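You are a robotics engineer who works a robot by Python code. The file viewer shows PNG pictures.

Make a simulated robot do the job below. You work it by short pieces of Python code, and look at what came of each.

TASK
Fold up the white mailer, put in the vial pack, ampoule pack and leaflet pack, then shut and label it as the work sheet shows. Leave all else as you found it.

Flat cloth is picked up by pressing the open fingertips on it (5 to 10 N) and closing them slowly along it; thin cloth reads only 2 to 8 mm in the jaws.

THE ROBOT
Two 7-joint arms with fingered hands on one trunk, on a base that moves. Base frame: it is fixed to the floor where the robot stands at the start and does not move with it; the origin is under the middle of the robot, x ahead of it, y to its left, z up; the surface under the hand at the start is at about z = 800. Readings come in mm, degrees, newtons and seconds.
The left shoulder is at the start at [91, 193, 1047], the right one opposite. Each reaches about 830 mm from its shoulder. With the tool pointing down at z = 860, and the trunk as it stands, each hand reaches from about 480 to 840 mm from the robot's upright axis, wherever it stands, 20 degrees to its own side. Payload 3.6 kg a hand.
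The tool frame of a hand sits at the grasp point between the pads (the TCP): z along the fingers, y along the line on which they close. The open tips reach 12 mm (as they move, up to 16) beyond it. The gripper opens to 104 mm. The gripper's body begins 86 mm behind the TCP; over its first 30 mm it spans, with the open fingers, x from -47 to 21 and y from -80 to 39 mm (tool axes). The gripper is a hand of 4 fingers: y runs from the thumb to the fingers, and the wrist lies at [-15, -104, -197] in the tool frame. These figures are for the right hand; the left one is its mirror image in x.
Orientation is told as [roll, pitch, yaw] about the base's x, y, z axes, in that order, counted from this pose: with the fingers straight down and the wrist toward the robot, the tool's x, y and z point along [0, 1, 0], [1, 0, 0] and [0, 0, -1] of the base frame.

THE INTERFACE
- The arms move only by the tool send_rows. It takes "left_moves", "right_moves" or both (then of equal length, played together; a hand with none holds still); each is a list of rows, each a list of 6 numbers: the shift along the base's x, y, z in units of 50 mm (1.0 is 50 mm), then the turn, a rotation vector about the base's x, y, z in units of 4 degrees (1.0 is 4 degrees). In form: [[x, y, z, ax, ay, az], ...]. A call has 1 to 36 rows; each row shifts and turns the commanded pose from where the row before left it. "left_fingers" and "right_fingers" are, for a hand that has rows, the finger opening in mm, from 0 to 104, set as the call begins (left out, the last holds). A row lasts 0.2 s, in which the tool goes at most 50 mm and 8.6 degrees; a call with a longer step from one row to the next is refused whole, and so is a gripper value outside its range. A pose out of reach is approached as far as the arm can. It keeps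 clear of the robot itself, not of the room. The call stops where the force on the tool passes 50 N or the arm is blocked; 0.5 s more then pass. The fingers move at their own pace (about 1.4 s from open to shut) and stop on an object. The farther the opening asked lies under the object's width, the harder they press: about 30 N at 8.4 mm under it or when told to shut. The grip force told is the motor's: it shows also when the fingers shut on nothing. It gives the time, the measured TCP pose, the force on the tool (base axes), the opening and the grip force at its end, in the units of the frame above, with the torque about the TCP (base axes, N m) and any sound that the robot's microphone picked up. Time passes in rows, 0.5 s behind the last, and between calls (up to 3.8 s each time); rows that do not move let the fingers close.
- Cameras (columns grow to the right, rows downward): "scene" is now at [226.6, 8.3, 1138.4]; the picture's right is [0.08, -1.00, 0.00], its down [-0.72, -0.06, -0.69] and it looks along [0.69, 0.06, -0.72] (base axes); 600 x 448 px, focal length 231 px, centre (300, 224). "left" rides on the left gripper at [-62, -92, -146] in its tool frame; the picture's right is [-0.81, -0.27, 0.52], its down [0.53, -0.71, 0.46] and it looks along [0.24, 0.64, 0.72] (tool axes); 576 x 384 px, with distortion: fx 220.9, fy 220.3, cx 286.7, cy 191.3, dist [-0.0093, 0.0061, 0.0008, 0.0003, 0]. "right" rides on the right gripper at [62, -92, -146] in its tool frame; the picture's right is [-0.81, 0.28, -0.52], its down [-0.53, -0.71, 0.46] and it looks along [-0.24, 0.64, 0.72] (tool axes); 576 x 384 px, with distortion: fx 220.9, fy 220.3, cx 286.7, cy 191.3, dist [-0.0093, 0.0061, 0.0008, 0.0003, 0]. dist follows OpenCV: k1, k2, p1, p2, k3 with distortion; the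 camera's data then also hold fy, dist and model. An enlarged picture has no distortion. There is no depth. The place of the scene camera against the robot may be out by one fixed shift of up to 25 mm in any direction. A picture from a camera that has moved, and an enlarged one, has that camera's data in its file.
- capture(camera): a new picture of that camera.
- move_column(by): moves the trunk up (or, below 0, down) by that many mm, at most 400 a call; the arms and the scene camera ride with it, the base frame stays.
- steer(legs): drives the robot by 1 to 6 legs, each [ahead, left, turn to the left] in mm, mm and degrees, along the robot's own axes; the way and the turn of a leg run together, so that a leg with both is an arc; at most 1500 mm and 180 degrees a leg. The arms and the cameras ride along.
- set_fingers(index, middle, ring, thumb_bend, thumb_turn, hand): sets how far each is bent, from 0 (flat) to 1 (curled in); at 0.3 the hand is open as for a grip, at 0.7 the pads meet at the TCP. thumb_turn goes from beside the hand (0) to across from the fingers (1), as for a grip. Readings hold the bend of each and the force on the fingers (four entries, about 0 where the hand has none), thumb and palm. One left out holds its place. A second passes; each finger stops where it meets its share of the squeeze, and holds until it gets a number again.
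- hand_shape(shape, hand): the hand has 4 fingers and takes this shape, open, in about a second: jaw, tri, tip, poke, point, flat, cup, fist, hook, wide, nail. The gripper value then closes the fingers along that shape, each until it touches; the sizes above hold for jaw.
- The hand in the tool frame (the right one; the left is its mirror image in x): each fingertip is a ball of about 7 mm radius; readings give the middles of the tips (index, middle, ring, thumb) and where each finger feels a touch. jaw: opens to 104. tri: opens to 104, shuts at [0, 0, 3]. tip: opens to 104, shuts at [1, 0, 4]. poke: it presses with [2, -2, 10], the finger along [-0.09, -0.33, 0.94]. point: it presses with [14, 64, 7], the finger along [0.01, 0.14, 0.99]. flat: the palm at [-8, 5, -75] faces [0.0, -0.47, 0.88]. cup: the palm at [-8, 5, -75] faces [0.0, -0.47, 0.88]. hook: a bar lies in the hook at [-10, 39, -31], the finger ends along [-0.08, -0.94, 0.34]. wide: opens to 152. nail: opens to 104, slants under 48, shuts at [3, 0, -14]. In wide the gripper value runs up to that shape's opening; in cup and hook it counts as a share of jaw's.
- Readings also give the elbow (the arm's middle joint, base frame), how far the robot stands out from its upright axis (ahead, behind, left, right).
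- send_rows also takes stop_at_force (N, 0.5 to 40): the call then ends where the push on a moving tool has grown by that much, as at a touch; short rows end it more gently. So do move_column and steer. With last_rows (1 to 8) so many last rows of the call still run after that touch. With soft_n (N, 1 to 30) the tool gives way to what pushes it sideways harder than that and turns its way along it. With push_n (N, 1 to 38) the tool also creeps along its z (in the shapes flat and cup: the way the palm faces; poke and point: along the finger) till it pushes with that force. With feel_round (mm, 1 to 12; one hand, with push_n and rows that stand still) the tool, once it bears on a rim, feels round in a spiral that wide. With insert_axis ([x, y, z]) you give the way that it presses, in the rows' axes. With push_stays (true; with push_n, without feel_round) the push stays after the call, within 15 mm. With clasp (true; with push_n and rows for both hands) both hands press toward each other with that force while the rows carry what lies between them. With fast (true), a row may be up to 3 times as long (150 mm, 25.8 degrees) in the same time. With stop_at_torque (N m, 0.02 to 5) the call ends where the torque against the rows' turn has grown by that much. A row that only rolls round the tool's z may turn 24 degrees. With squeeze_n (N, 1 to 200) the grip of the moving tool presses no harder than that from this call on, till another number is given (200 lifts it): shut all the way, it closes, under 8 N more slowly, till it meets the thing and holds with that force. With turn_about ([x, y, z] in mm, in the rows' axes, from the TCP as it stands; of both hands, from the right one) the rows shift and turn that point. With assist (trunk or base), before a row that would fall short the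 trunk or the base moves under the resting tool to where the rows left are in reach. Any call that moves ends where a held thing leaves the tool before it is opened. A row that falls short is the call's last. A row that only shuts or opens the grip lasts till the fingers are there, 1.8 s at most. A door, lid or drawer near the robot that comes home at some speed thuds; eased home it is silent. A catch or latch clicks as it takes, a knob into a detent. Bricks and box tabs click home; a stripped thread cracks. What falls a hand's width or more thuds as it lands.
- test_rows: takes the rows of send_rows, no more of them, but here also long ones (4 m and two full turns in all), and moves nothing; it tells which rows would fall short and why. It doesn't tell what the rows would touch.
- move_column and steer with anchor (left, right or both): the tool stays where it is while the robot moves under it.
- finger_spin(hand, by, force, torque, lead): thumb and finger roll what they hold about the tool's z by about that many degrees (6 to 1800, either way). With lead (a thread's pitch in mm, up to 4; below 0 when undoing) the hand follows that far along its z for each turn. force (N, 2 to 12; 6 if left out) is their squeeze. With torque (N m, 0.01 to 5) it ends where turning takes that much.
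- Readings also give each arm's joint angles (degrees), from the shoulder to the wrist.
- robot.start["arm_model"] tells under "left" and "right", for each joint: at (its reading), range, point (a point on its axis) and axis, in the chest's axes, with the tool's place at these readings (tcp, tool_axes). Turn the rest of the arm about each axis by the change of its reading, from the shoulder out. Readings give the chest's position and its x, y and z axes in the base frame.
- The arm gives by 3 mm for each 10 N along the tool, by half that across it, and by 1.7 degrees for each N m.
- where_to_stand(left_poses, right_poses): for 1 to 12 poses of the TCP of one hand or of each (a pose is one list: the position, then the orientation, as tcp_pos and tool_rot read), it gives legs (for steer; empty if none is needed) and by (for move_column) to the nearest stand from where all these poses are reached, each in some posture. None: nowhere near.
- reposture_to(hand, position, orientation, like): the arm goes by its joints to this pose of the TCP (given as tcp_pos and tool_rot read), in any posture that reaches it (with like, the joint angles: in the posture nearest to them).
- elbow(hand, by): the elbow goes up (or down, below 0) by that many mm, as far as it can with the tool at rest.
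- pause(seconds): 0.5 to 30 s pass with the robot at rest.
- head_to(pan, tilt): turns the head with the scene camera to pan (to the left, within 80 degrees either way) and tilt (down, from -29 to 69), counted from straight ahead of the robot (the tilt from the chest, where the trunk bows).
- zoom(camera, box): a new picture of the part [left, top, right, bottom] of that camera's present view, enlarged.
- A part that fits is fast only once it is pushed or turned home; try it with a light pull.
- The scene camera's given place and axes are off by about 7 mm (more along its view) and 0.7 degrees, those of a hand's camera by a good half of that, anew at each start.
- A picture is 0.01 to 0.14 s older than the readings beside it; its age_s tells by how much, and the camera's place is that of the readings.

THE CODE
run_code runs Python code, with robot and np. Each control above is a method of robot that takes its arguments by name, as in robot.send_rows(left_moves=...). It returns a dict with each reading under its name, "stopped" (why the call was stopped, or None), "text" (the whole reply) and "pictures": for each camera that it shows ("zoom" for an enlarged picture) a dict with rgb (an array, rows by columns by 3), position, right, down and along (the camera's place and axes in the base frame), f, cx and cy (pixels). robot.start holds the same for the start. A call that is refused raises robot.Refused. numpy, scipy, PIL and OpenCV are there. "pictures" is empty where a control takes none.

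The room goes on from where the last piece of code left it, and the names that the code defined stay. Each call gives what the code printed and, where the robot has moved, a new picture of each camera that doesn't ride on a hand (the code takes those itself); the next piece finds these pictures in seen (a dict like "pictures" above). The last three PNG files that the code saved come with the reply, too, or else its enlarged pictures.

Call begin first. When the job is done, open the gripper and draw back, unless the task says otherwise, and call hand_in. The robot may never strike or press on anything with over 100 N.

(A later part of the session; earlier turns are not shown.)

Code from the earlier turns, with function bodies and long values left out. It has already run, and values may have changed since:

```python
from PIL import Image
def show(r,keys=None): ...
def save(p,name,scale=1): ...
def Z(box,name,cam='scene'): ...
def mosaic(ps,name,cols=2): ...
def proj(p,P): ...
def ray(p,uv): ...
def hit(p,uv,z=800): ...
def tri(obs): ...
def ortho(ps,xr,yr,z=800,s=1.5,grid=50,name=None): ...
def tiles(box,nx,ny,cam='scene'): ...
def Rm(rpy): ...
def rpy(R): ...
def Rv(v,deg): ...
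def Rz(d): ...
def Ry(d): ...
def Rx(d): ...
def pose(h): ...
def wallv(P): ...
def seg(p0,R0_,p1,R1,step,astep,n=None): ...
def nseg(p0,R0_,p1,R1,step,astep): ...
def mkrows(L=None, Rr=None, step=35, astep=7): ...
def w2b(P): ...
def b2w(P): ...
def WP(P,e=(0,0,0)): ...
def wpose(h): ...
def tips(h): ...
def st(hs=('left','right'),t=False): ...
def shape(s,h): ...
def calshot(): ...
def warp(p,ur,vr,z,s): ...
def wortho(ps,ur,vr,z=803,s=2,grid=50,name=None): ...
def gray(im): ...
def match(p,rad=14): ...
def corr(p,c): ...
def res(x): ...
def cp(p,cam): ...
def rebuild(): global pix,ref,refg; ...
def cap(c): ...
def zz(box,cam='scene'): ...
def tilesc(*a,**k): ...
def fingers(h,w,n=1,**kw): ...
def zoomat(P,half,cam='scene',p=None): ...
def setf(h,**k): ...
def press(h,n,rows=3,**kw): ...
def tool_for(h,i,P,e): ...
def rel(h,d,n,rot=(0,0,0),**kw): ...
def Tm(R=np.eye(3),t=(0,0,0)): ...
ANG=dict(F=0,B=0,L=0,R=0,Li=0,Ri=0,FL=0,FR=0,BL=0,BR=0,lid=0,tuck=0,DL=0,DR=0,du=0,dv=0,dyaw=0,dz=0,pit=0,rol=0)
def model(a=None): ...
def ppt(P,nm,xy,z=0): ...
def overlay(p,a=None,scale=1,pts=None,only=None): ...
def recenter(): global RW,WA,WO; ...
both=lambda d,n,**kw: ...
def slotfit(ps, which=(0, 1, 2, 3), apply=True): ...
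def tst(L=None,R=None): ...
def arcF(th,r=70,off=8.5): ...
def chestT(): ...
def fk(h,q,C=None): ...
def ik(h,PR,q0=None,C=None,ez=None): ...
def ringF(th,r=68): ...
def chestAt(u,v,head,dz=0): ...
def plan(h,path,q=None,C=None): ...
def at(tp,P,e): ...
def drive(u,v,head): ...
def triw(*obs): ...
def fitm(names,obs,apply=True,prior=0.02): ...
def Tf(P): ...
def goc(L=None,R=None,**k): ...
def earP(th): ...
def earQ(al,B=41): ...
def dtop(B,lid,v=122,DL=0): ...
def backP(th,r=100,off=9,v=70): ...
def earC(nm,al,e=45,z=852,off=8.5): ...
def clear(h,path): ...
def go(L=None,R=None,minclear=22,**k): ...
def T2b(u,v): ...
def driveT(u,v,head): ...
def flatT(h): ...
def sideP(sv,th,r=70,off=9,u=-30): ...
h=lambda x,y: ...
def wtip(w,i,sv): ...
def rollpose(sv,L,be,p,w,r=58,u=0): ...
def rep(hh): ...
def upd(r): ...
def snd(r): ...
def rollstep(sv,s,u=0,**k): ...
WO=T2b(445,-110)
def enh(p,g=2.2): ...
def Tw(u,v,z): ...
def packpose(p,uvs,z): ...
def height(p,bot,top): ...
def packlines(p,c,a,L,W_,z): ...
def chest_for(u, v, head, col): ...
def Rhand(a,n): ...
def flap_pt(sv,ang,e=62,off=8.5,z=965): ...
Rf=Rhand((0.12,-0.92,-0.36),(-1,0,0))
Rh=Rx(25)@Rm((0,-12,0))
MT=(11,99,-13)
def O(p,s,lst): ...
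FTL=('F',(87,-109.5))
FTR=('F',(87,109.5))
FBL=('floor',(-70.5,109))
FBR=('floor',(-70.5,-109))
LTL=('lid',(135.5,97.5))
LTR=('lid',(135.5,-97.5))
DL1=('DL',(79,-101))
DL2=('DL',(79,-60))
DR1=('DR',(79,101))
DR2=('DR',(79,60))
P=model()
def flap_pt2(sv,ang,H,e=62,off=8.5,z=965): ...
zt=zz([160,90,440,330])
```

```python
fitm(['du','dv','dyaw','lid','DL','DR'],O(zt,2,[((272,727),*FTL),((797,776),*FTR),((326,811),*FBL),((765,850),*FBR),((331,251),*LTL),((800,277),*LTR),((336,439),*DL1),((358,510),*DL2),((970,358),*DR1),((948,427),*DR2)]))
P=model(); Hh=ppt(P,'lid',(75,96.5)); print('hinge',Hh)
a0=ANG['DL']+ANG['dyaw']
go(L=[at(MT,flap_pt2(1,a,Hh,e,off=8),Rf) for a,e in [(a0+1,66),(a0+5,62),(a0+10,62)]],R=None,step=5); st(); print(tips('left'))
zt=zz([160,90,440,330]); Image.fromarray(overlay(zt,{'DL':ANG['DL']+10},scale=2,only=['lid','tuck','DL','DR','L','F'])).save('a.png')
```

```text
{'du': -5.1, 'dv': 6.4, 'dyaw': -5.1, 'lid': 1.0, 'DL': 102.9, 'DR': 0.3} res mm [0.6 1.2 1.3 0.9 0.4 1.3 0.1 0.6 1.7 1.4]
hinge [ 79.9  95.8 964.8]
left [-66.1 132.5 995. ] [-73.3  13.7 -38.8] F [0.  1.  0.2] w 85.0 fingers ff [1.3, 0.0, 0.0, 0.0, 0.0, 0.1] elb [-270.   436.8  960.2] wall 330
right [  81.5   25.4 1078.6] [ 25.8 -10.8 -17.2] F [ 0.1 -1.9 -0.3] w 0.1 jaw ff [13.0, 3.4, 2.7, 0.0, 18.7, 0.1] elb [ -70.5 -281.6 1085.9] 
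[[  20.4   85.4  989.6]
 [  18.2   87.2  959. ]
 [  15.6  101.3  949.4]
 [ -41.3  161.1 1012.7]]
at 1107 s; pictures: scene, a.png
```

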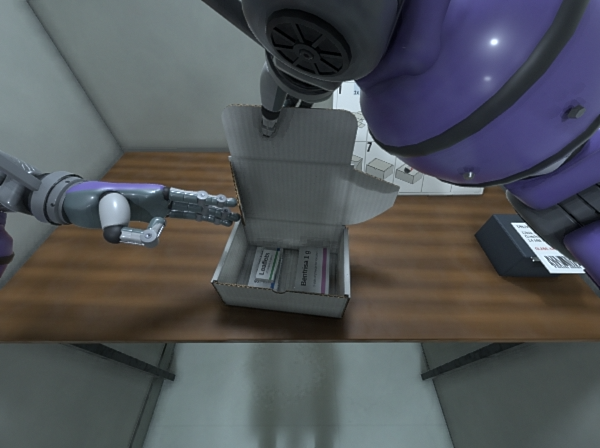

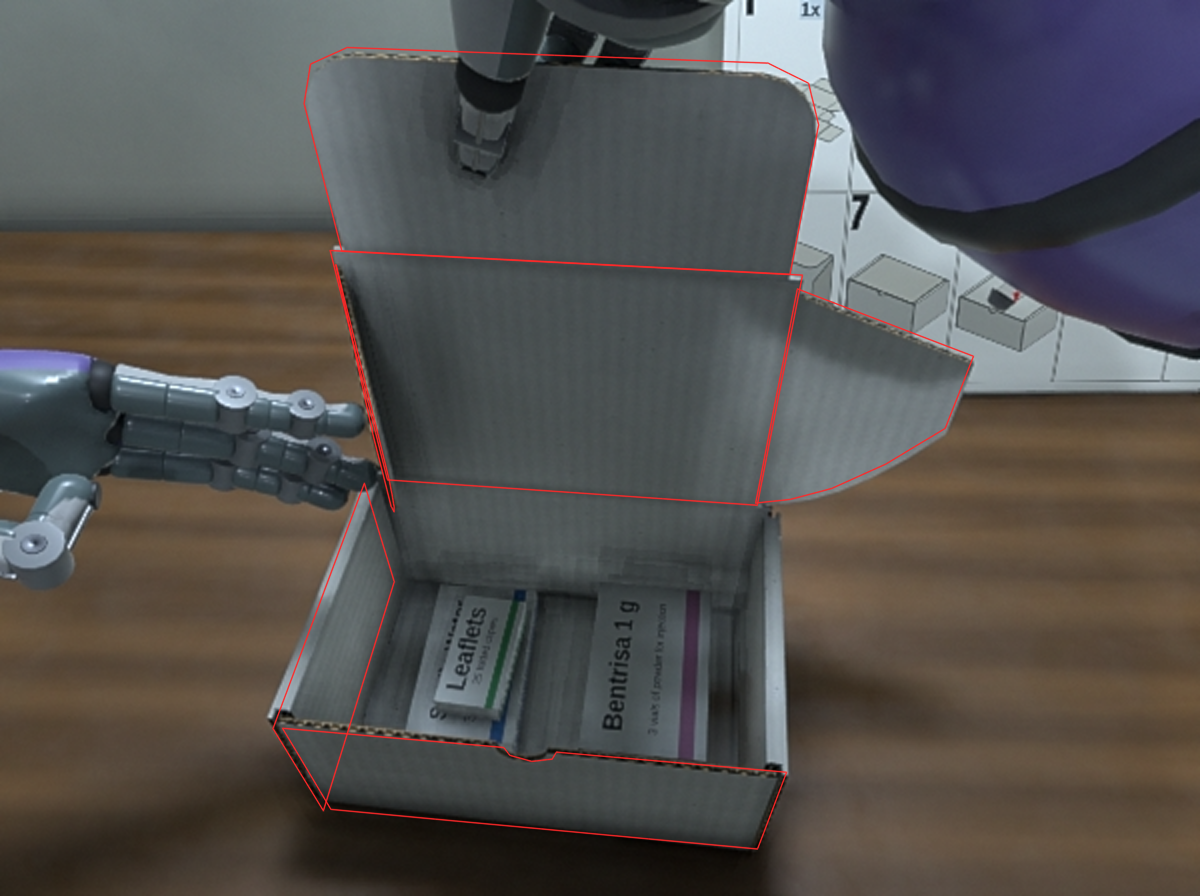

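```python
rel('left',(0,55,0),7); rel('right',(0,0,0),3,rot=(0,0,9)); upd(robot.pause(seconds=1)); st()
zt=zz([160,90,440,330]); save(zt,'a',2)
```

```text
left [-66.1 186.1 994.5] [-73.4  13.7 -39. ] F [-0.5 -0.6  1.1] w 83.7 fingers ff [0.1, 0.0, 0.1, 0.0, 0.0, 0.0] elb [-284.6  449.4  974.5] wall 343
right [  80.7   26.4 1078.4] [ 25.8 -10.7  -8.5] F [ 0.4 -0.2 -0.3] w 0.1 jaw ff [13.8, 2.9, 0.0, 0.0, 16.4, 0.0] elb [ -78.7 -302.5 1079. ]
at 1110 s; pictures: scene, a.png
```

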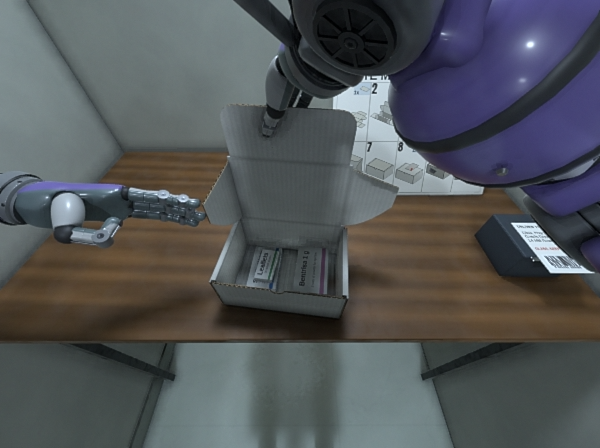

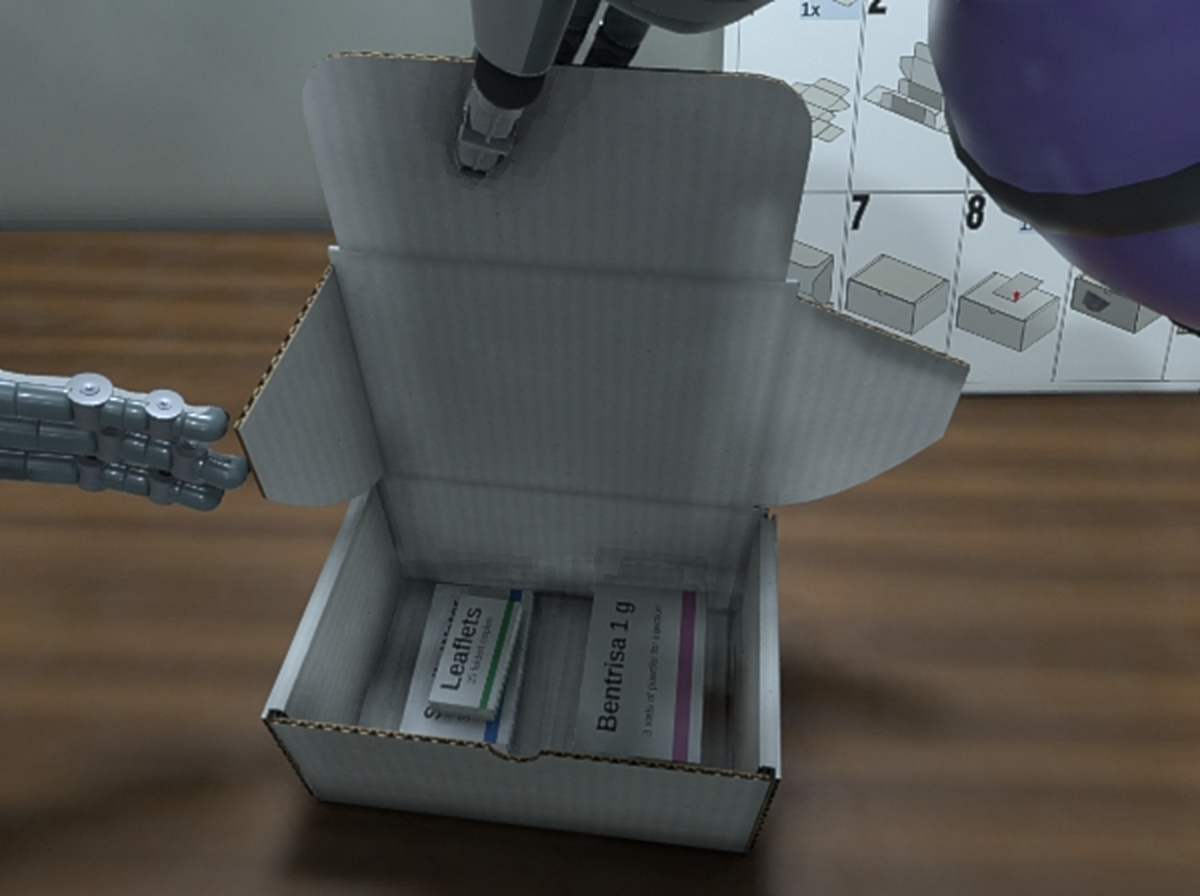

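```python
fitm(['du','dv','dyaw','lid','DL','DR'],O(zt,2,[((261,717),*FTL),((782,778),*FTR),((315,799),*FBL),((748,852),*FBR),((328,246),*LTL),((798,281),*LTR),((237,428),*DL1),((266,499),*DL2),((969,367),*DR1),((945,435),*DR2)]))
print(tips('left')); P=model(); Hh=ppt(P,'lid',(75,96.5)); print('hinge',Hh, ppt(P,*DL1),ppt(P,*DL2))
```

```text
{'du': -3.1, 'dv': 10.8, 'dyaw': -6.9, 'lid': 2.0, 'DL': 75.9, 'DR': 0.6} res mm [1.  1.1 0.8 1.8 0.6 0.2 0.2 0.2 1.2 1.3]
[[  17.2  139.9  989.1]
 [  14.2  138.4  964.4]
 [  15.5  154.5  948.8]
 [ -41.2  214.6 1012.1]]
hinge [ 83.3  97.5 964.9] [ 10.  125.7 992.2] [  9.3 125.8 951.2]
at 1110 s; pictures: none, as the robot has not moved
```

```python
fingers('right',44,n=2)
p,R_=wpose('right')
go(R=[(p-R_[:,2]*55,R_),((60,-60,1150),Rh),((20,-170,1130),Rx(20)@Rm((0,-12,15))),((0,-230,1050),(0,-5,45)),((0,-265,990),(0,0,55))],step=25,astep=6); st(['right'])
rel('left',(-15,45,20),4)
shape('jaw','left'); 
upd(robot.send_rows(right_moves=[[0]*6],squeeze_n=200)); flatT('right')
P=model(); G=ppt(P,'tuck',(53,-22)); print(G)
RhL=Rz(-7)@Rx(-25)@Rm((0,-12,0)); PhL=G+[1,0,0]
path=[((-10,240,1060),(-20,-5,-40)),((20,170,1130),Rx(-20)@Rm((0,-12,-15))),((70,45,1150),RhL),(PhL-RhL[:,2]*55,RhL)]
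plan('left',path+[(PhL,RhL)]); print(clear('left',path))
go(L=path,step=25,astep=6,left_fingers=44); st(t=True)
pl=cap('left'); pr=cap('right'); mosaic([overlay(pl,only=['lid','tuck','DL','DR','L']),overlay(pr,only=['lid','tuck','DL','DR','R'])],'b')
```

```text
right [   1.9 -267.7  990.6] [ 0.   0.  55.1] F [-0.3 -0.2  0. ] w 42.2 jaw ff [0.1, 0.1, 0.0, 0.0, 0.0, 0.0] elb [-280.8 -487.4 1071.7] 
[[10.7, 93.1, -20.1], [-10.5, 99.5, -12.7], [-31.9, 92.2, -18.1], [6.7, -3.1, -41.4]]
[  69.2  -20.1 1078.4]
l [ 70  63  -5 113 104 -90   6] err 0.0 elb [-250.  467. 1041.] wr [ -49.  379. 1230.] wall 360
l [ 85  54 -10 132  75 -91  50] err 0.0 elb [-195.  439. 1047.] wr [-114.  277. 1273.] wall 333
l [ 103   29  -32  121   56 -102   68] err 0.0 elb [ -90.  328. 1075.] wr [ -62.  148. 1299.] wall 223
l [ 102   25  -37  123   51 -103   73] err 0.0 elb [ -82.  303. 1064.] wr [ -70.  107. 1276.] wall 198
l [ 96  24 -43 123  43 -98  74] err 0.0 elb [ -88.  296. 1034.] wr [ -61.   83. 1227.] wall 191
71.69063359447148
left [  60.2    3.7 1125.7] [-25.5 -10.9  -1.6] F [-0.6 -0.5 -0.3] w 45.4 jaw ff [0.0, 0.1, 0.0, 0.0, 0.0, 0.0] elb [ -83.8  321.5 1080.5] wall 216
  tips [[88.7, -3.9, 1130.0], [90.6, 11.0, 1122.9], [93.0, 26.9, 1120.3], [31.6, 3.1, 1117.5]] J [105.6, 28.5, -42.2, 123.2, 53.5, -98.5, 76.4]
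right [   1.7 -267.4  990.9] [ 0.  0. 55.] F [-0.2  0.6 -0.1] w 83.4 fingers ff [0.0, 0.0, 0.1, 0.0, 0.0, 0.0] elb [-279.6 -488.5 1074.3] 
  tips [[46.4, -185.0, 1011.0], [67.4, -191.9, 1003.6], [80.8, -210.2, 1009.0], [-5.5, -266.0, 1032.3]] J [72.3, 72.1, -22.7, 116.3, 98.7, -79.0, -18.7]
at 1133 s; pictures: scene, b.png
```

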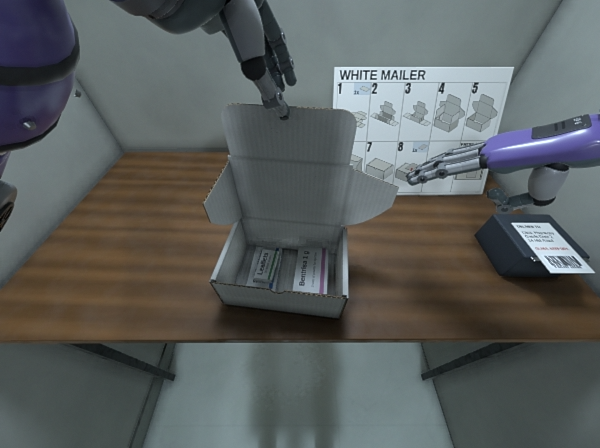

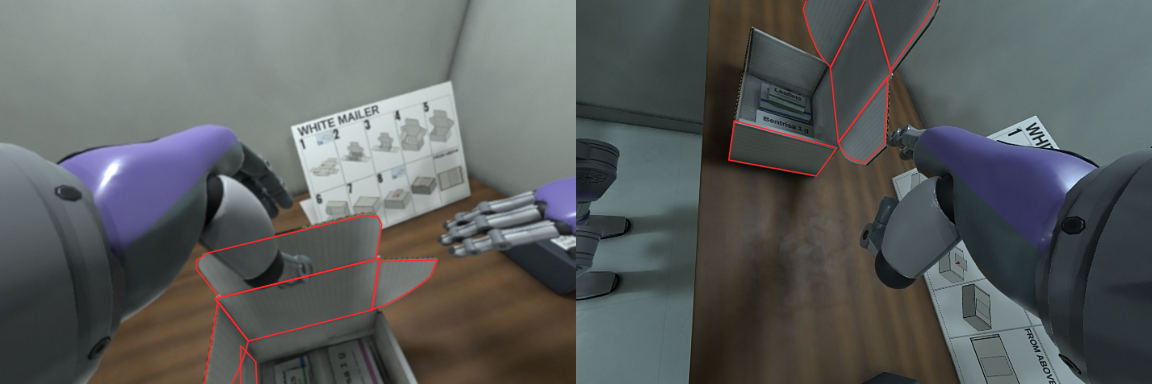

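```python
goc(L=(PhL+[2,0,0],RhL),step=10,stop_at_force=3); st(['left'])
fingers('left',0,n=3,squeeze_n=20); st(['left'],True)
rel('left',(6,-4,0),6,rot=(0,0,16)); st(['left'])
upd(robot.elbow(hand='right',by=-60)); st(['right'])
zt=zz([160,90,440,330]); save(zt,'a',2)
```

```text
left [  72.3  -20.6 1078.9] [-25.5 -11.   -1.6] F [0.7 0.2 0. ] w 45.4 jaw ff [0.1, 0.0, 0.0, 0.0, 0.0, 0.0] elb [ -88.   309.5 1053.4] wall 204
left [  72.4  -20.6 1078.7] [-25.5 -10.9  -1.6] F [ 0.6  0.9 -0.6] w 0.3 jaw ff [10.2, 4.8, 1.8, 0.0, 16.4, 0.0] elb [ -88.   309.5 1053.4] wall 204
  tips [[76.9, -25.8, 1078.2], [78.8, -11.3, 1071.9], [80.3, 3.5, 1068.5], [64.9, -22.2, 1075.7]] J [100.0, 26.8, -47.2, 123.1, 45.5, -93.9, 77.0]
left [  79.1  -24.9 1077.8] [-25.5 -10.9  14. ] F [-0.6  0.5  0.3] w 0.2 jaw ff [11.2, 5.0, 1.9, 0.0, 18.0, 0.0] elb [ -75.8  280.1 1064.6] wall 175
right [   1.  -265.6  990.5] [ 0.2 -0.2 55.1] F [-0.1  0.  -1. ] w 83.4 fingers ff [0.1, 0.0, 0.0, 0.0, 0.0, 0.0] elb [-257.9 -459.  1012.7]
at 1141 s; pictures: scene, a.png
```

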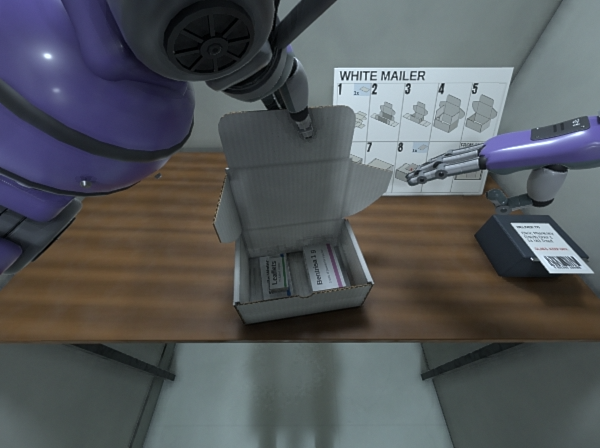

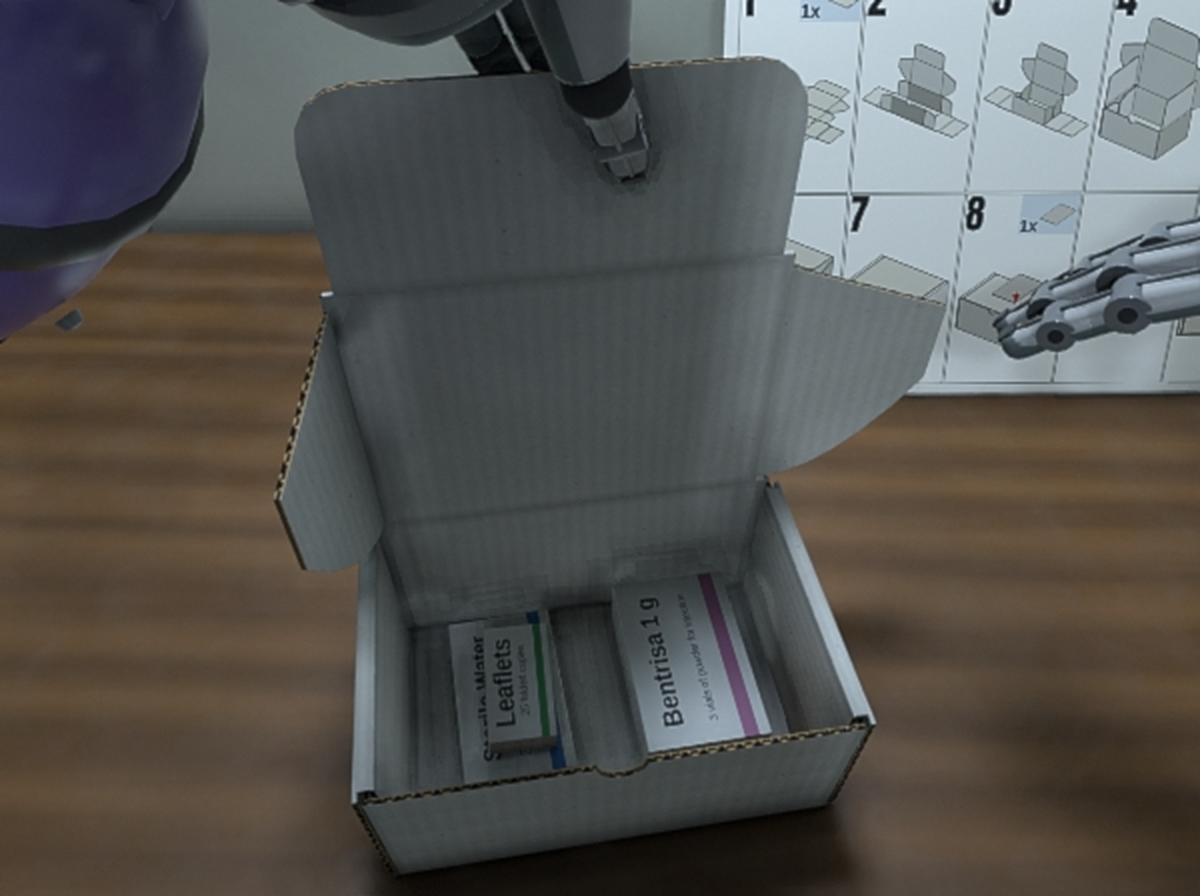

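```python
fitm(['du','dv','dyaw','lid','DL','DR'],O(zt,2,[((352,804),*FTL),((876,723),*FTR),((396,876),*FBL),((834,806),*FBR),((321,294),*LTL),((794,253),*LTR),((277,499),*DL1),((302,569),*DL2),((946,303),*DR1),((925,379),*DR2)]))
P=model(); Hh=ppt(P,'lid',(75,-96.5)); print('hinge',Hh, ppt(P,*DR1))
MR=(-11,99,-13); Rg=Rhand((0.16,0.92,-0.36),(-1,0,0))
a0=-ANG['dyaw']
pre=[at(MR,(100,-225,985),Rg),at(MR,(122,-212,965),Rg),at(MR,flap_pt2(-1,a0,Hh,62,20),Rg)]
sw=[at(MR,flap_pt2(-1,a,(Hh[0]-(Hh[0]-68)*min(1,(a-a0)/50),Hh[1]),62),Rg) for a in np.linspace(a0,66,9)]
plan('right',pre+sw[::4]); print(clear('right',pre+sw))
go(R=pre,step=18,astep=6); st(['right'],True)
go(R=sw,step=8); st(); print(tips('right'))
zt=zz([160,90,440,330]); save(zt,'a',2)
```

```text
{'du': -10.2, 'dv': -14.4, 'dyaw': 9.4, 'lid': 0.7, 'DL': 75.2, 'DR': 0.7} res mm [0.5 0.3 1.7 0.1 0.5 1.2 0.8 0.9 1.4 1.5]
hinge [ 81.7 -97.  964.8] [  94.7 -175.   990.8]
r [  70   48   -9   74  119 -105   19] err 0.0 elb [-214. -425.  991.] wr [  56. -479. 1080.] wall -531
r [  73   45  -12   69  115 -105   15] err 0.0 elb [-197. -410.  988.] wr [  78. -466. 1060.] wall -516
r [ 67  43 -12  82 115 -97  22] err 0.0 elb [-206. -402.  967.] wr [  68. -409. 1060.] wall -508
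r [ 65  44 -10  85 116 -97  23] err 0.0 elb [-217. -407.  964.] wr [  56. -411. 1060.] wall -514
r [ 53  48  -3  98 119 -93  26] err 0.0 elb [-263. -426.  954.] wr [   5. -409. 1060.] wall -532
r [ 45  49   1 109 120 -89  30] err 0.0 elb [-291. -429.  945.] wr [ -29. -384. 1060.] wall -535
54.07871558666989
right [  26.1 -199.2  993.1] [72.8 12.9 37.2] F [-0.   0.9 -0.2] w 83.4 fingers ff [0.0, 0.0, 0.0, 0.0, 0.0, 0.0] elb [-207.5 -408.6  973.6] 
  tips [[111.0, -155.0, 988.1], [111.5, -153.6, 964.8], [109.4, -169.6, 948.0], [49.7, -228.5, 1012.0]] J [68.7, 45.0, -15.7, 81.4, 117.8, -95.1, 20.8]
left [  78.9  -25.  1078.3] [-25.5 -10.8  13.7] F [-1.3  1.   1. ] w 0.2 jaw ff [7.2, 6.5, 6.0, 0.0, 20.7, 0.1] elb [ -73.3  281.1 1065.2] wall 176
right [ -69.9 -174.1  994.5] [73.1 13.2 36.2] F [ 0.5 -0.9  0. ] w 81.2 fingers ff [1.5, 0.0, 0.1, 0.1, 0.0, 0.1] elb [-296.3 -448.2  969.5] 
[[  11.1 -130.5  988.5]
 [  16.4 -129.9  964.8]
 [  14.3 -146.8  949.3]
 [ -46.7 -203.9 1013.2]]
at 1149 s; pictures: scene, a.png
```

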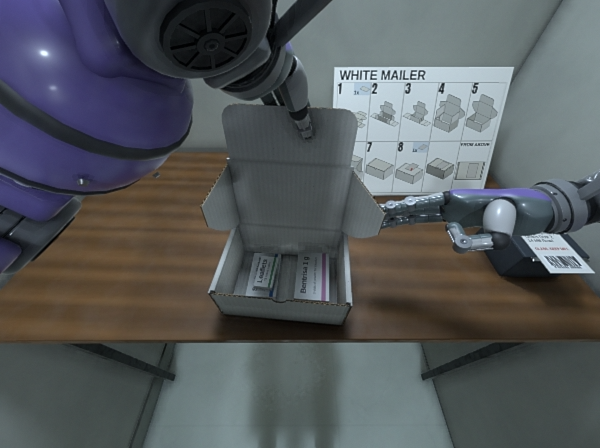

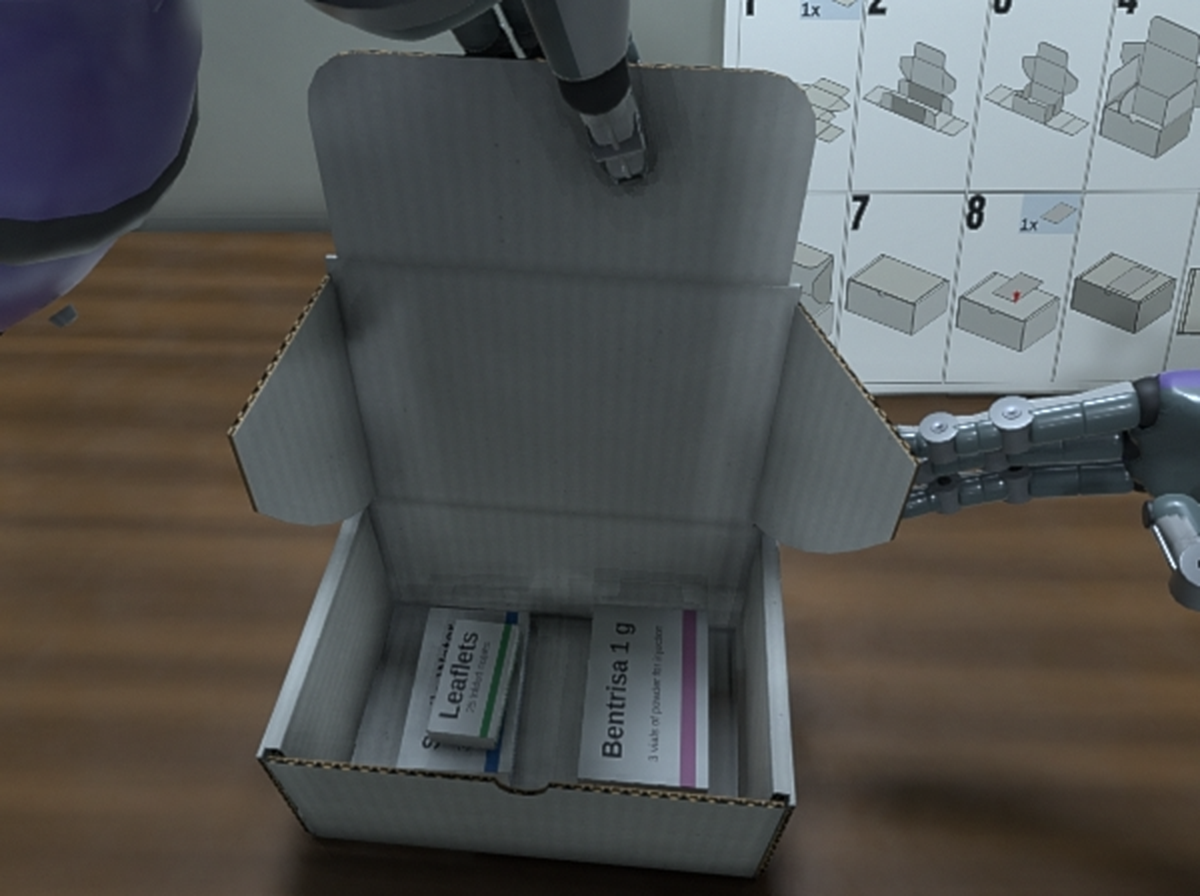

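```python
fitm(['du','dv','dyaw','lid','DL','DR'],O(zt,2,[((256,756),*FTL),((797,806),*FTR),((310,835),*FBL),((758,876),*FBR),((326,257),*LTL),((800,286),*LTR),((229,434),*DL1),((255,513),*DL2),((919,464),*DR1),((894,539),*DR2)]))
P=model(); Hh=ppt(P,'lid',(75,-96.5)); print('hinge',Hh, ppt(P,*DR1)); print('flap world',ANG['DR']-ANG['dyaw'])
cur=tips('right')[1]
pts=[cur+[-5,10,0],cur+[-8,20,0],cur+[-7,30,0],cur+[-2,38,0]]
go(R=[at(MR,q,Rg) for q in pts],step=6); st(); print(tips('right'))
zt=zz([160,90,440,330]); save(zt,'a',2)
```

```text
{'du': -17.7, 'dv': 9.6, 'dyaw': -5.4, 'lid': -2.3, 'DL': 75.3, 'DR': 54.3} res mm [1.1 1.8 0.6 2.6 0.8 0.6 0.6 0.5 0.7 0.5]
hinge [ 53.8 -94.2 964.6] [ -11.8 -134.2  996.4]
flap world 59.74921039407418
left [  79.3  -22.2 1080. ] [-25.5 -10.8  13.9] F [ 0.1  1.6 -0.5] w 0.2 jaw ff [9.0, 5.5, 3.5, 0.0, 18.1, 0.0] elb [ -73.3  281.1 1065.2] wall 176
right [ -73.4 -135.8  993.4] [73.  13.5 36.8] F [-0.2 -1.4 -1.1] w 83.3 fingers ff [0.0, 1.6, 0.0, 0.0, 0.1, 0.1] elb [-284.7 -442.8  958.5] 
[[  11.9  -92.8  987.7]
 [  14.4  -90.7  963.7]
 [  10.3 -107.8  947.8]
 [ -49.8 -165.2 1012.1]]
at 1152 s; pictures: scene, a.png
```

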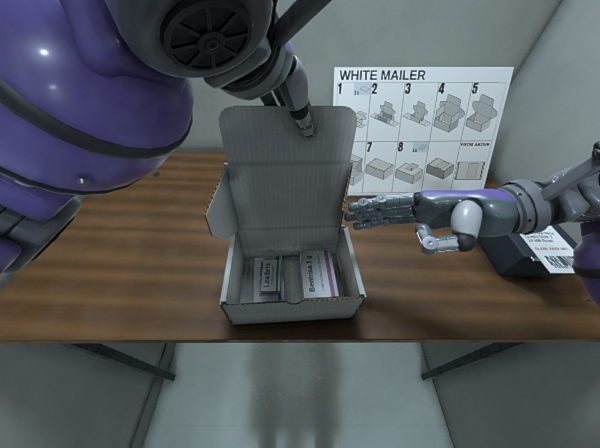

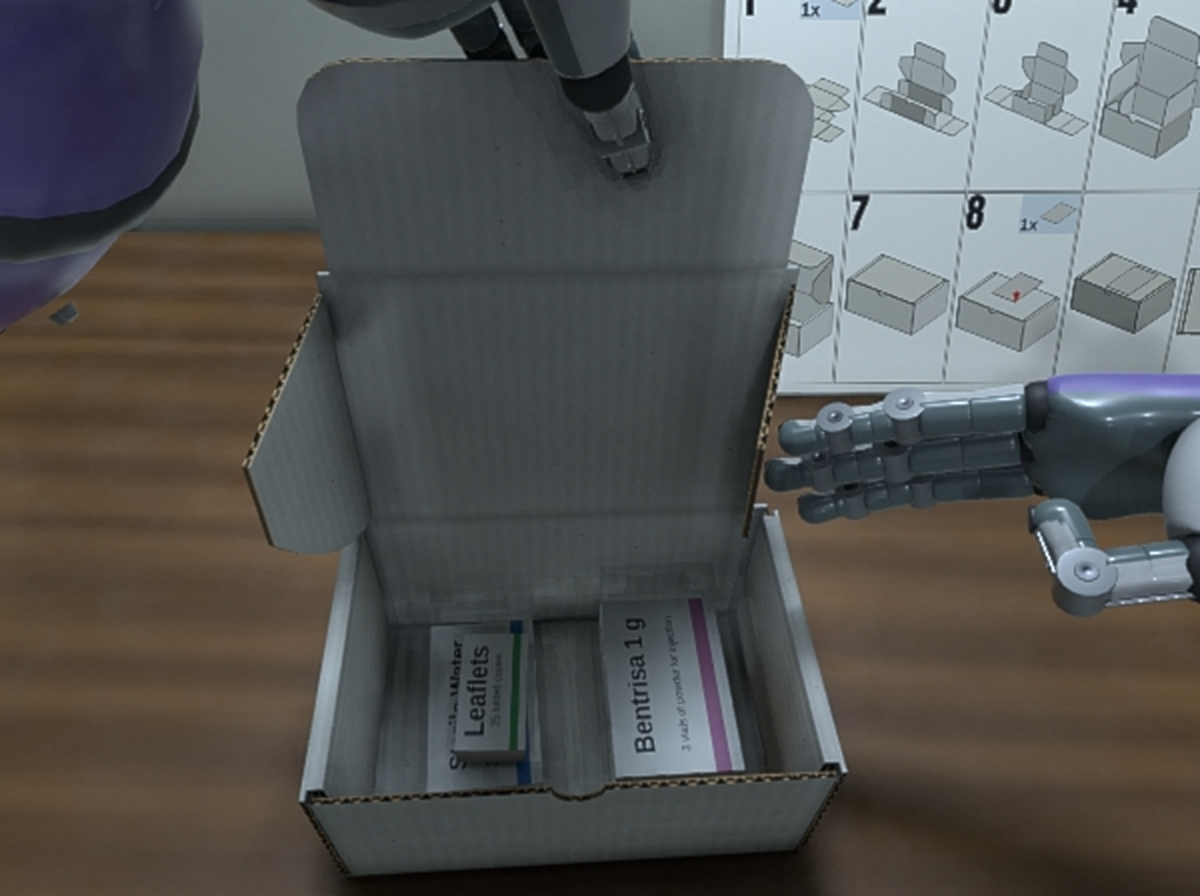

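```python
fitm(['du','dv','dyaw','lid','DL','DR'],O(zt,2,[((299,803),*FTL),((847,774),*FTR),((347,877),*FBL),((799,850),*FBR),((317,273),*LTL),((798,268),*LTR),((245,468),*DL1),((269,547),*DL2),((760,453),*DR1),((746,537),*DR2)]))
P=model(); Hh=ppt(P,'lid',(75,-96.5)); print('hinge',Hh, ppt(P,*DR1))
da=114-ANG['DR']; cur=tips('right')[1]; r_=np.linalg.norm((cur-Hh)[:2]); aw=np.radians(ANG['DR']-ANG['dyaw']+da/2)
d=-np.array([np.cos(aw),-np.sin(aw),0])*np.radians(da)*r_*1.1; print(da,r_,d)
rel('right',d,4); st(); zt=zz([160,90,440,330]); Image.fromarray(overlay(zt,{'DR':114},scale=2,only=['lid','tuck','DL','DR','R','F'])).save('a.png')
rel('right',(-3,-65,0),8); upd(robot.pause(seconds=1)); st()
zt=zz([160,90,440,330]); save(zt,'b',2)
```

```text
{'du': -20.9, 'dv': -2.8, 'dyaw': 2.6, 'lid': -2.8, 'DL': 75.3, 'DR': 107.2} res mm [1.8 1.7 1.3 3.6 2.6 0.8 1.3 1.  0.4 2.6]
hinge [ 65.2 -95.4 964.5] [ -8.3 -75.4 998. ]
6.807136724262691 50.96236156642355 [ 2.1  6.3 -0. ]
left [  79.2  -22.3 1079.8] [-25.5 -10.9  13.9] F [ 0.   1.  -0.5] w 0.2 jaw ff [12.6, 5.6, 2.5, 0.0, 19.7, 0.0] elb [ -73.3  281.1 1065.2] wall 176
right [ -69.9 -128.4  993.1] [73.  13.5 36.9] F [-0.6 -1.1 -0.4] w 83.3 fingers ff [0.1, 1.5, 0.1, 0.0, 0.0, 0.0] elb [-278.2 -436.6  956.6] 
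left [  79.5  -22.5 1079.5] [-25.5 -10.9  14. ] F [ 1.4  0.3 -0.2] w 0.2 jaw ff [10.4, 5.8, 1.6, 0.0, 17.5, 0.1] elb [ -73.3  281.1 1065.2] wall 176
right [ -72.6 -193.1  993.2] [73.  13.3 37. ] F [ 0.4 -0.2 -0.6] w 83.0 fingers ff [0.0, 0.0, 0.1, 0.0, 0.0, 0.0] elb [-300.6 -450.5  972.9]
at 1156 s; pictures: scene, a.png, b.png
```

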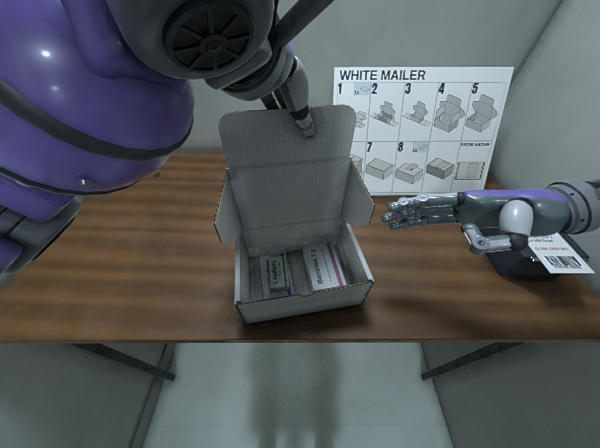

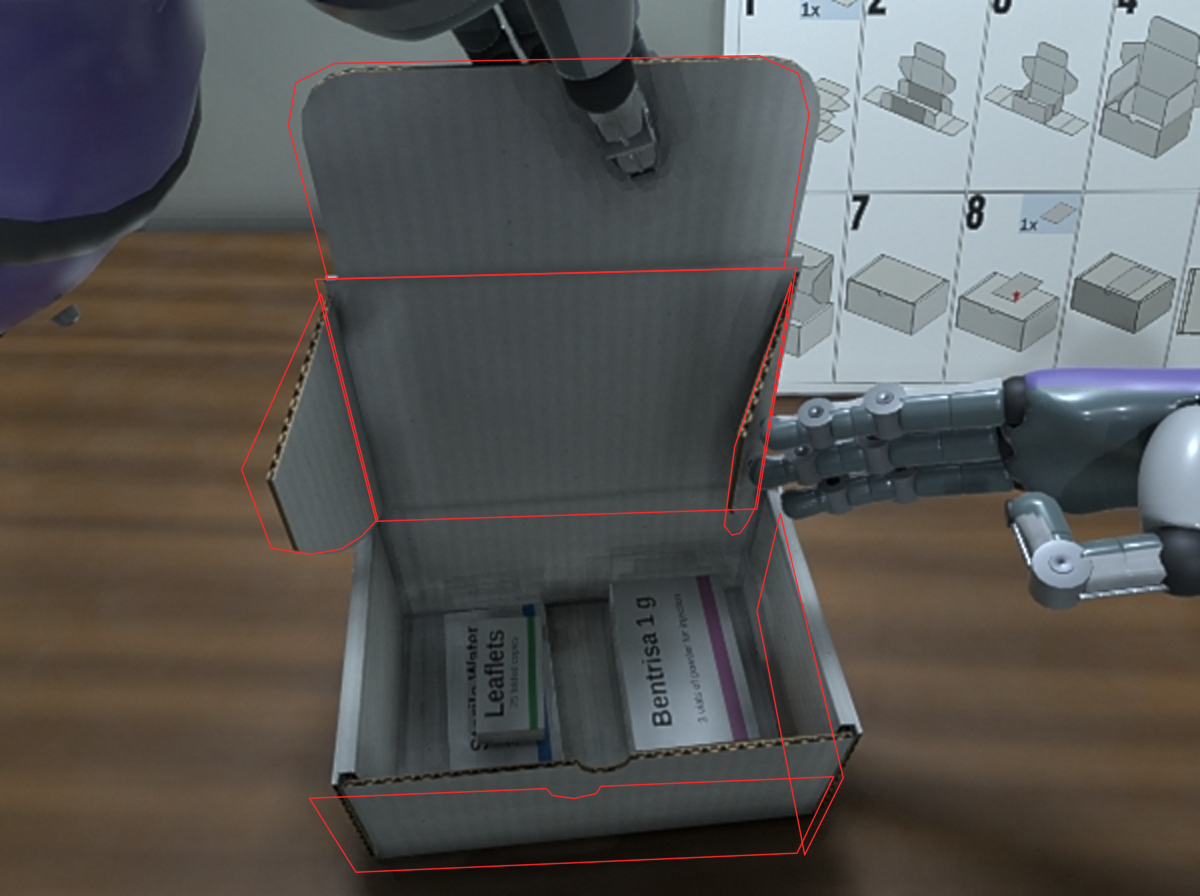

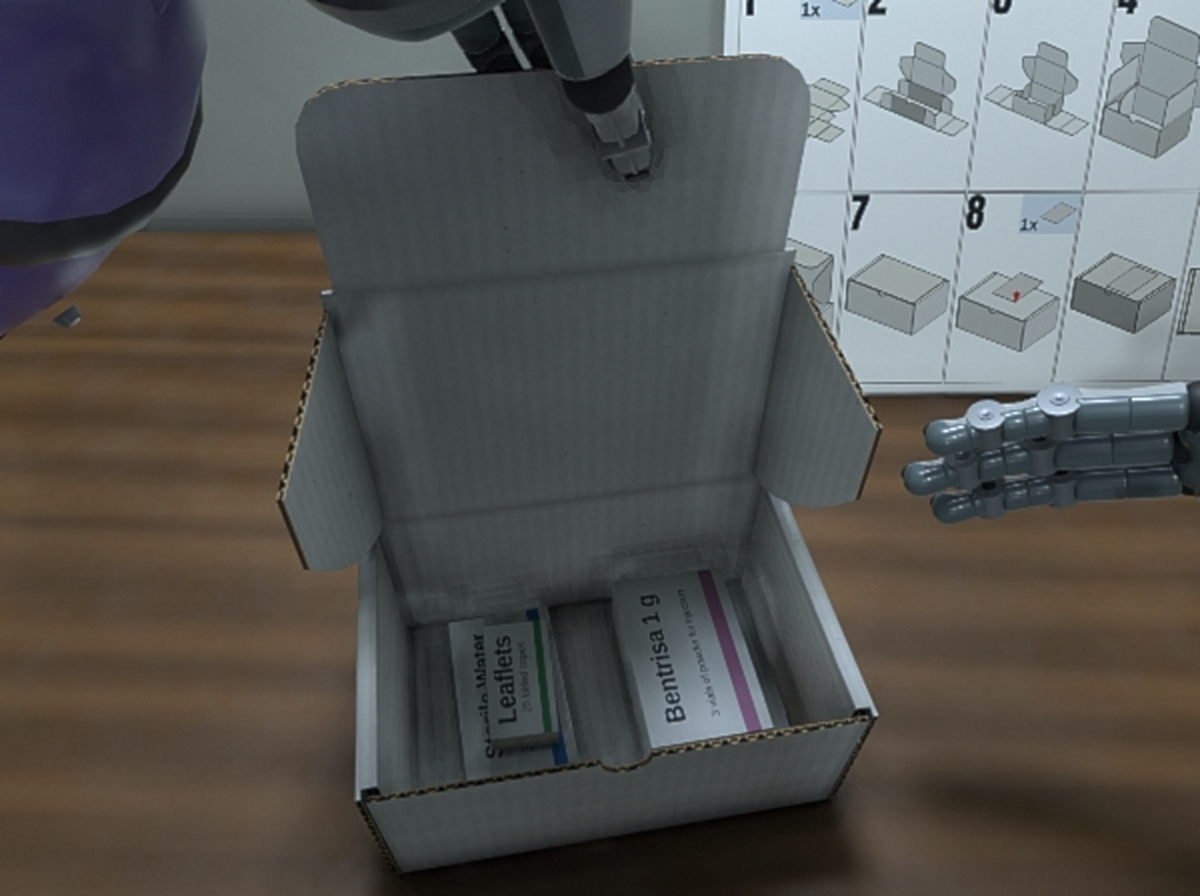

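```python
rel('right',(-10,-40,0),3)
rel('left',(12,0,0),8,rot=(0,0,-12)); st(['left'])
fingers('left',40,n=2); upd(robot.pause(seconds=0.5))
zt=zz([160,90,440,330]); save(zt,'a',2)
```

```text
left [  91.4  -23.7 1078.9] [-25.5 -11.    2.6] F [-0.3 -0.2  0.6] w 0.2 jaw ff [12.6, 4.2, 0.0, 0.1, 16.9, 0.0] elb [ -84.   299.7 1059.4] wall 194
at 1162 s; pictures: scene, a.png
```

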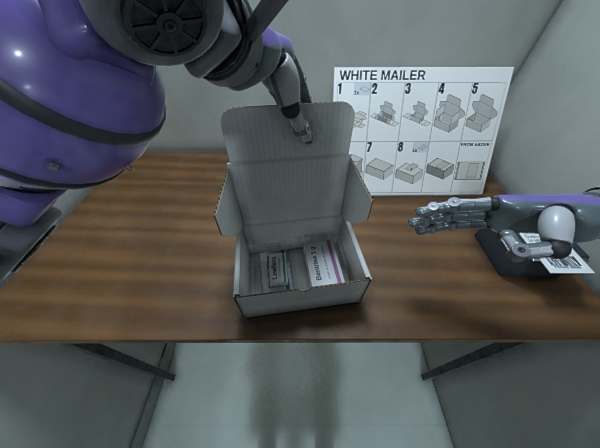

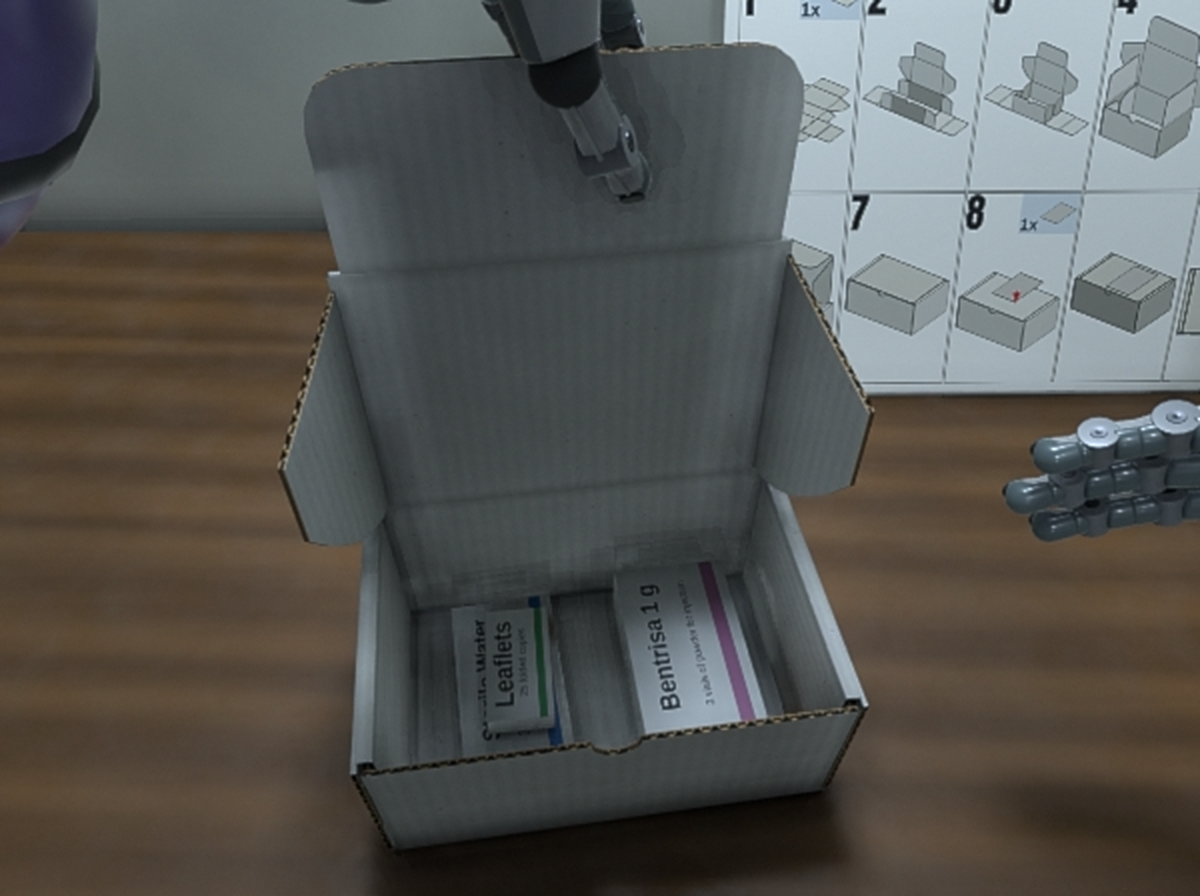

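```python
fitm(['du','dv','dyaw','lid','DL','DR'],O(zt,2,[((350,774),*FTL),((868,705),*FTR),((394,850),*FBL),((825,790),*FBR),((328,273),*LTL),((791,240),*LTR),((280,467),*DL1),((304,540),*DL2),((874,409),*DR1),((854,484),*DR2)]))
pL=pose('left'); recenter(); print('box T',Tf(WO))
P=model(); HG=ppt(P,'lid',(0,0)); print('hinge',HG,'tuck top',ppt(P,'tuck',(81,0)))
def chain(al,be,s,off=0,v=0,H=None):
    H=HG if H is None else H
    a=np.radians(al); c=np.array([H[0]-135.5*np.cos(a),v,H[2]+135.5*np.sin(a)]); t=np.radians(al-be)
    if s>=0: return c+s*np.array([-np.cos(t),0,np.sin(t)])+off*np.array([np.sin(t),0,np.cos(t)])
    return c+s*np.array([-np.cos(a),0,np.sin(a)])+off*np.array([np.sin(a),0,np.cos(a)])
def setlid(al,be): return {'lid':180-ANG['B']-al,'tuck':be}
def jawpose(al,be,sf,s_t,v=0):
    f=chain(al,be,-sf,8.5,v); t=chain(al,be,s_t,8.5,v); d=f-t; pit=-np.degrees(np.arctan2(d[2],d[0])); R=Rm((0,pit,0))
    return ((f+t)/2-R[:,2]*3.5,(0,pit,0)),np.linalg.norm(d)-14
for ub in (-50,-100):
    C=chest_for(ub,-110,0,100); print(ub)
    plan('right',[(chain(92,0,110,0,-10),(0,-12,0))]+[(chain(al,be,66,0,-10),(0,p_,0)) for al,be,p_ in[(92,0,-12),(98,50,-40),(102,105,-72)]],q=[110,20,-50,110,45,-105,70],C=C)
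    plan('right',[at((0,59,3),chain(92,68,-15,8.5,20),(0,0,0)),jawpose(40,68,30,50,30)[0],jawpose(35,108,30,50,30)[0]],q=[110,20,-50,110,45,-105,70],C=C)
print(jawpose(40,68,30,50),jawpose(35,108,30,50))
```

```text
{'du': -0.0, 'dv': -13.3, 'dyaw': 8.2, 'lid': -0.1, 'DL': 75.0, 'DR': 78.3} res mm [0.6 0.3 1.7 1.2 0.7 2.1 0.8 0.8 0.4 0.2]
frame [469.6 -20.7   0. ] 20.68
box T [ 455.  -117.8]
hinge [ 74.1   0.  889.9] tuck top [  82.8    0.  1106.2]
-50
r [ 118   18  -54   98   46 -101   52] err 0.0 elb [-162. -237. 1138.] wr [ -61.  -25. 1306.] wall -377
r [113  20 -56 103  43 -98  54] err 0.0 elb [-167. -247. 1109.] wr [ -62.  -25. 1262.] wall -387
r [100  30 -64 130   9 -92  67] err 0.0 elb [-204. -289. 1048.] wr [-158.  -25. 1157.] wall -434
r [ 87  35 -88 126 -51 -81  91] err 0.0 elb [-252. -306.  985.] wr [-184.  -25.  981.] wall -459
r [ 106   18  -59  108   47 -105   61] err 0.0 elb [-167. -234. 1074.] wr [ -77.    5. 1210.] wall -374
r [  99   21  -64  125   40 -110   72] err 0.0 elb [-183. -245. 1035.] wr [-152.   15. 1159.] wall -387
r [  93   27  -87  138   -6 -102   82] err 0.0 elb [-213. -270. 1001.] wr [-232.   15. 1048.] wall -417
-100
r [119  15 -54  86  44 -94  45] err 0.0 elb [-206. -215. 1144.] wr [ -61.  -25. 1306.] wall -362
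r [114  17 -56  90  42 -91  48] err 0.0 elb [-210. -225. 1115.] wr [ -62.  -25. 1262.] wall -372
r [ 99  28 -61 119   9 -83  63] err 0.0 elb [-251. -274. 1042.] wr [-158.  -25. 1157.] wall -427
r [ 84  33 -80 117 -50 -71  92] err 0.0 elb [-300. -290.  976.] wr [-184.  -25.  981.] wall -450
r [108  16 -59  96  45 -99  54] err 0.0 elb [-211. -216. 1081.] wr [ -77.    5. 1210.] wall -363
r [ 100   20  -63  115   40 -103   65] err 0.0 elb [-231. -237. 1040.] wr [-152.   15. 1159.] wall -387
r [ 90  28 -79 130  -5 -92  77] err 0.0 elb [-270. -267.  993.] wr [-232.   15. 1048.] wall -422
((array([-39.7,   0. , 966.1]), (0, np.float64(-2.3899159881687115), 0)), np.float64(62.64958688544881)) ((array([-35.5,   0. , 942.7]), (0, np.float64(-33.907982878566536), 0)), np.float64(48.893074616556504))
at 1162 s; pictures: none, as the robot has not moved
```

```python
p,R_=wpose('left')
go(L=[(p-R_[:,2]*55,R_),((80,60,1150),R_),((60,170,1130),Rx(-20)@Rm((0,-12,-20))),((70,240,1050),(-20,-5,-45))],step=25,astep=6); st(['left'])
rel('right',(60,0,40),4)
driveT(-90,-120,3); st()
shape('tip','right')
Pg=chain(93.5,0,66,0,-10)
path=[((-30,-200,1090),(20,-5,30)),((10,-110,1140),(10,-12,10)),(Pg+[-8,0,48],(0,-10,0))]
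plan('right',path); print(clear('right',path))
go(R=path,step=25,astep=6,right_fingers=44); st(['right'],True)
zt=zz([170,90,430,300]); Image.fromarray(overlay(zt,scale=2,only=['lid','tuck','DL','DR','F'])).save('a.png')
pl=cap('left'); pr=cap('right'); mosaic([overlay(pl,only=['lid','tuck','DL','DR','L']),overlay(pr,only=['lid','tuck','DL','DR','R'])],'b')
```

```text
left [  69.9  239.9 1051.1] [-20.3  -4.8 -45.2] F [ 0.9 -0.  -0.7] w 39.7 jaw ff [0.0, 0.0, 0.1, 0.0, 0.1, 0.0] elb [-156.6  500.2 1049. ] wall 353
base now W [-540.    80.2    0. ] -5.7 None
left [ -43.5  269.5 1049.1] [-20.2  -4.6 -42.1] F [-0.5  0.6 -0.7] w 39.7 jaw ff [0.0, 0.0, 0.1, 0.0, 0.0, 0.0] elb [-284.5  516.  1045.4] wall 349
right [-143.  -183.2 1034.3] [73.1 13.3 31.7] F [ 0.3 -0.6  0.1] w 82.7 fingers ff [0.0, 0.0, 0.0, 0.1, 0.0, 0.0] elb [-387.8 -382.2  992.2] 
r [ 94  49 -23  91  92 -94   4] err 0.0 elb [-304. -366. 1066.] wr [ -93. -331. 1260.] wall -525
r [104  38 -31 107  63 -95  35] err 0.0 elb [-250. -322. 1087.] wr [-121. -183. 1306.] wall -474
r [ 116   16  -49   89   42 -100   45] err 0.0 elb [-185. -213. 1135.] wr [ -59.  -25. 1315.] wall -357
111.75411602291354
right [  78.1   -8.4 1138.7] [-0.2 -9.8  0.3] F [0.1 1.  0.1] w 43.6 tip ff [0.0, 0.1, 0.0, 0.1, 0.0, 0.1] elb [-185.7 -216.  1138.2] 
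  tips [[107.8, -8.0, 1140.4], [65.7, -17.4, 1183.9], [62.3, -33.1, 1192.1], [49.4, -8.3, 1129.9]] J [117.4, 16.3, -50.9, 88.3, 43.6, -99.6, 45.5]
at 1174 s; pictures: scene, a.png, b.png
```

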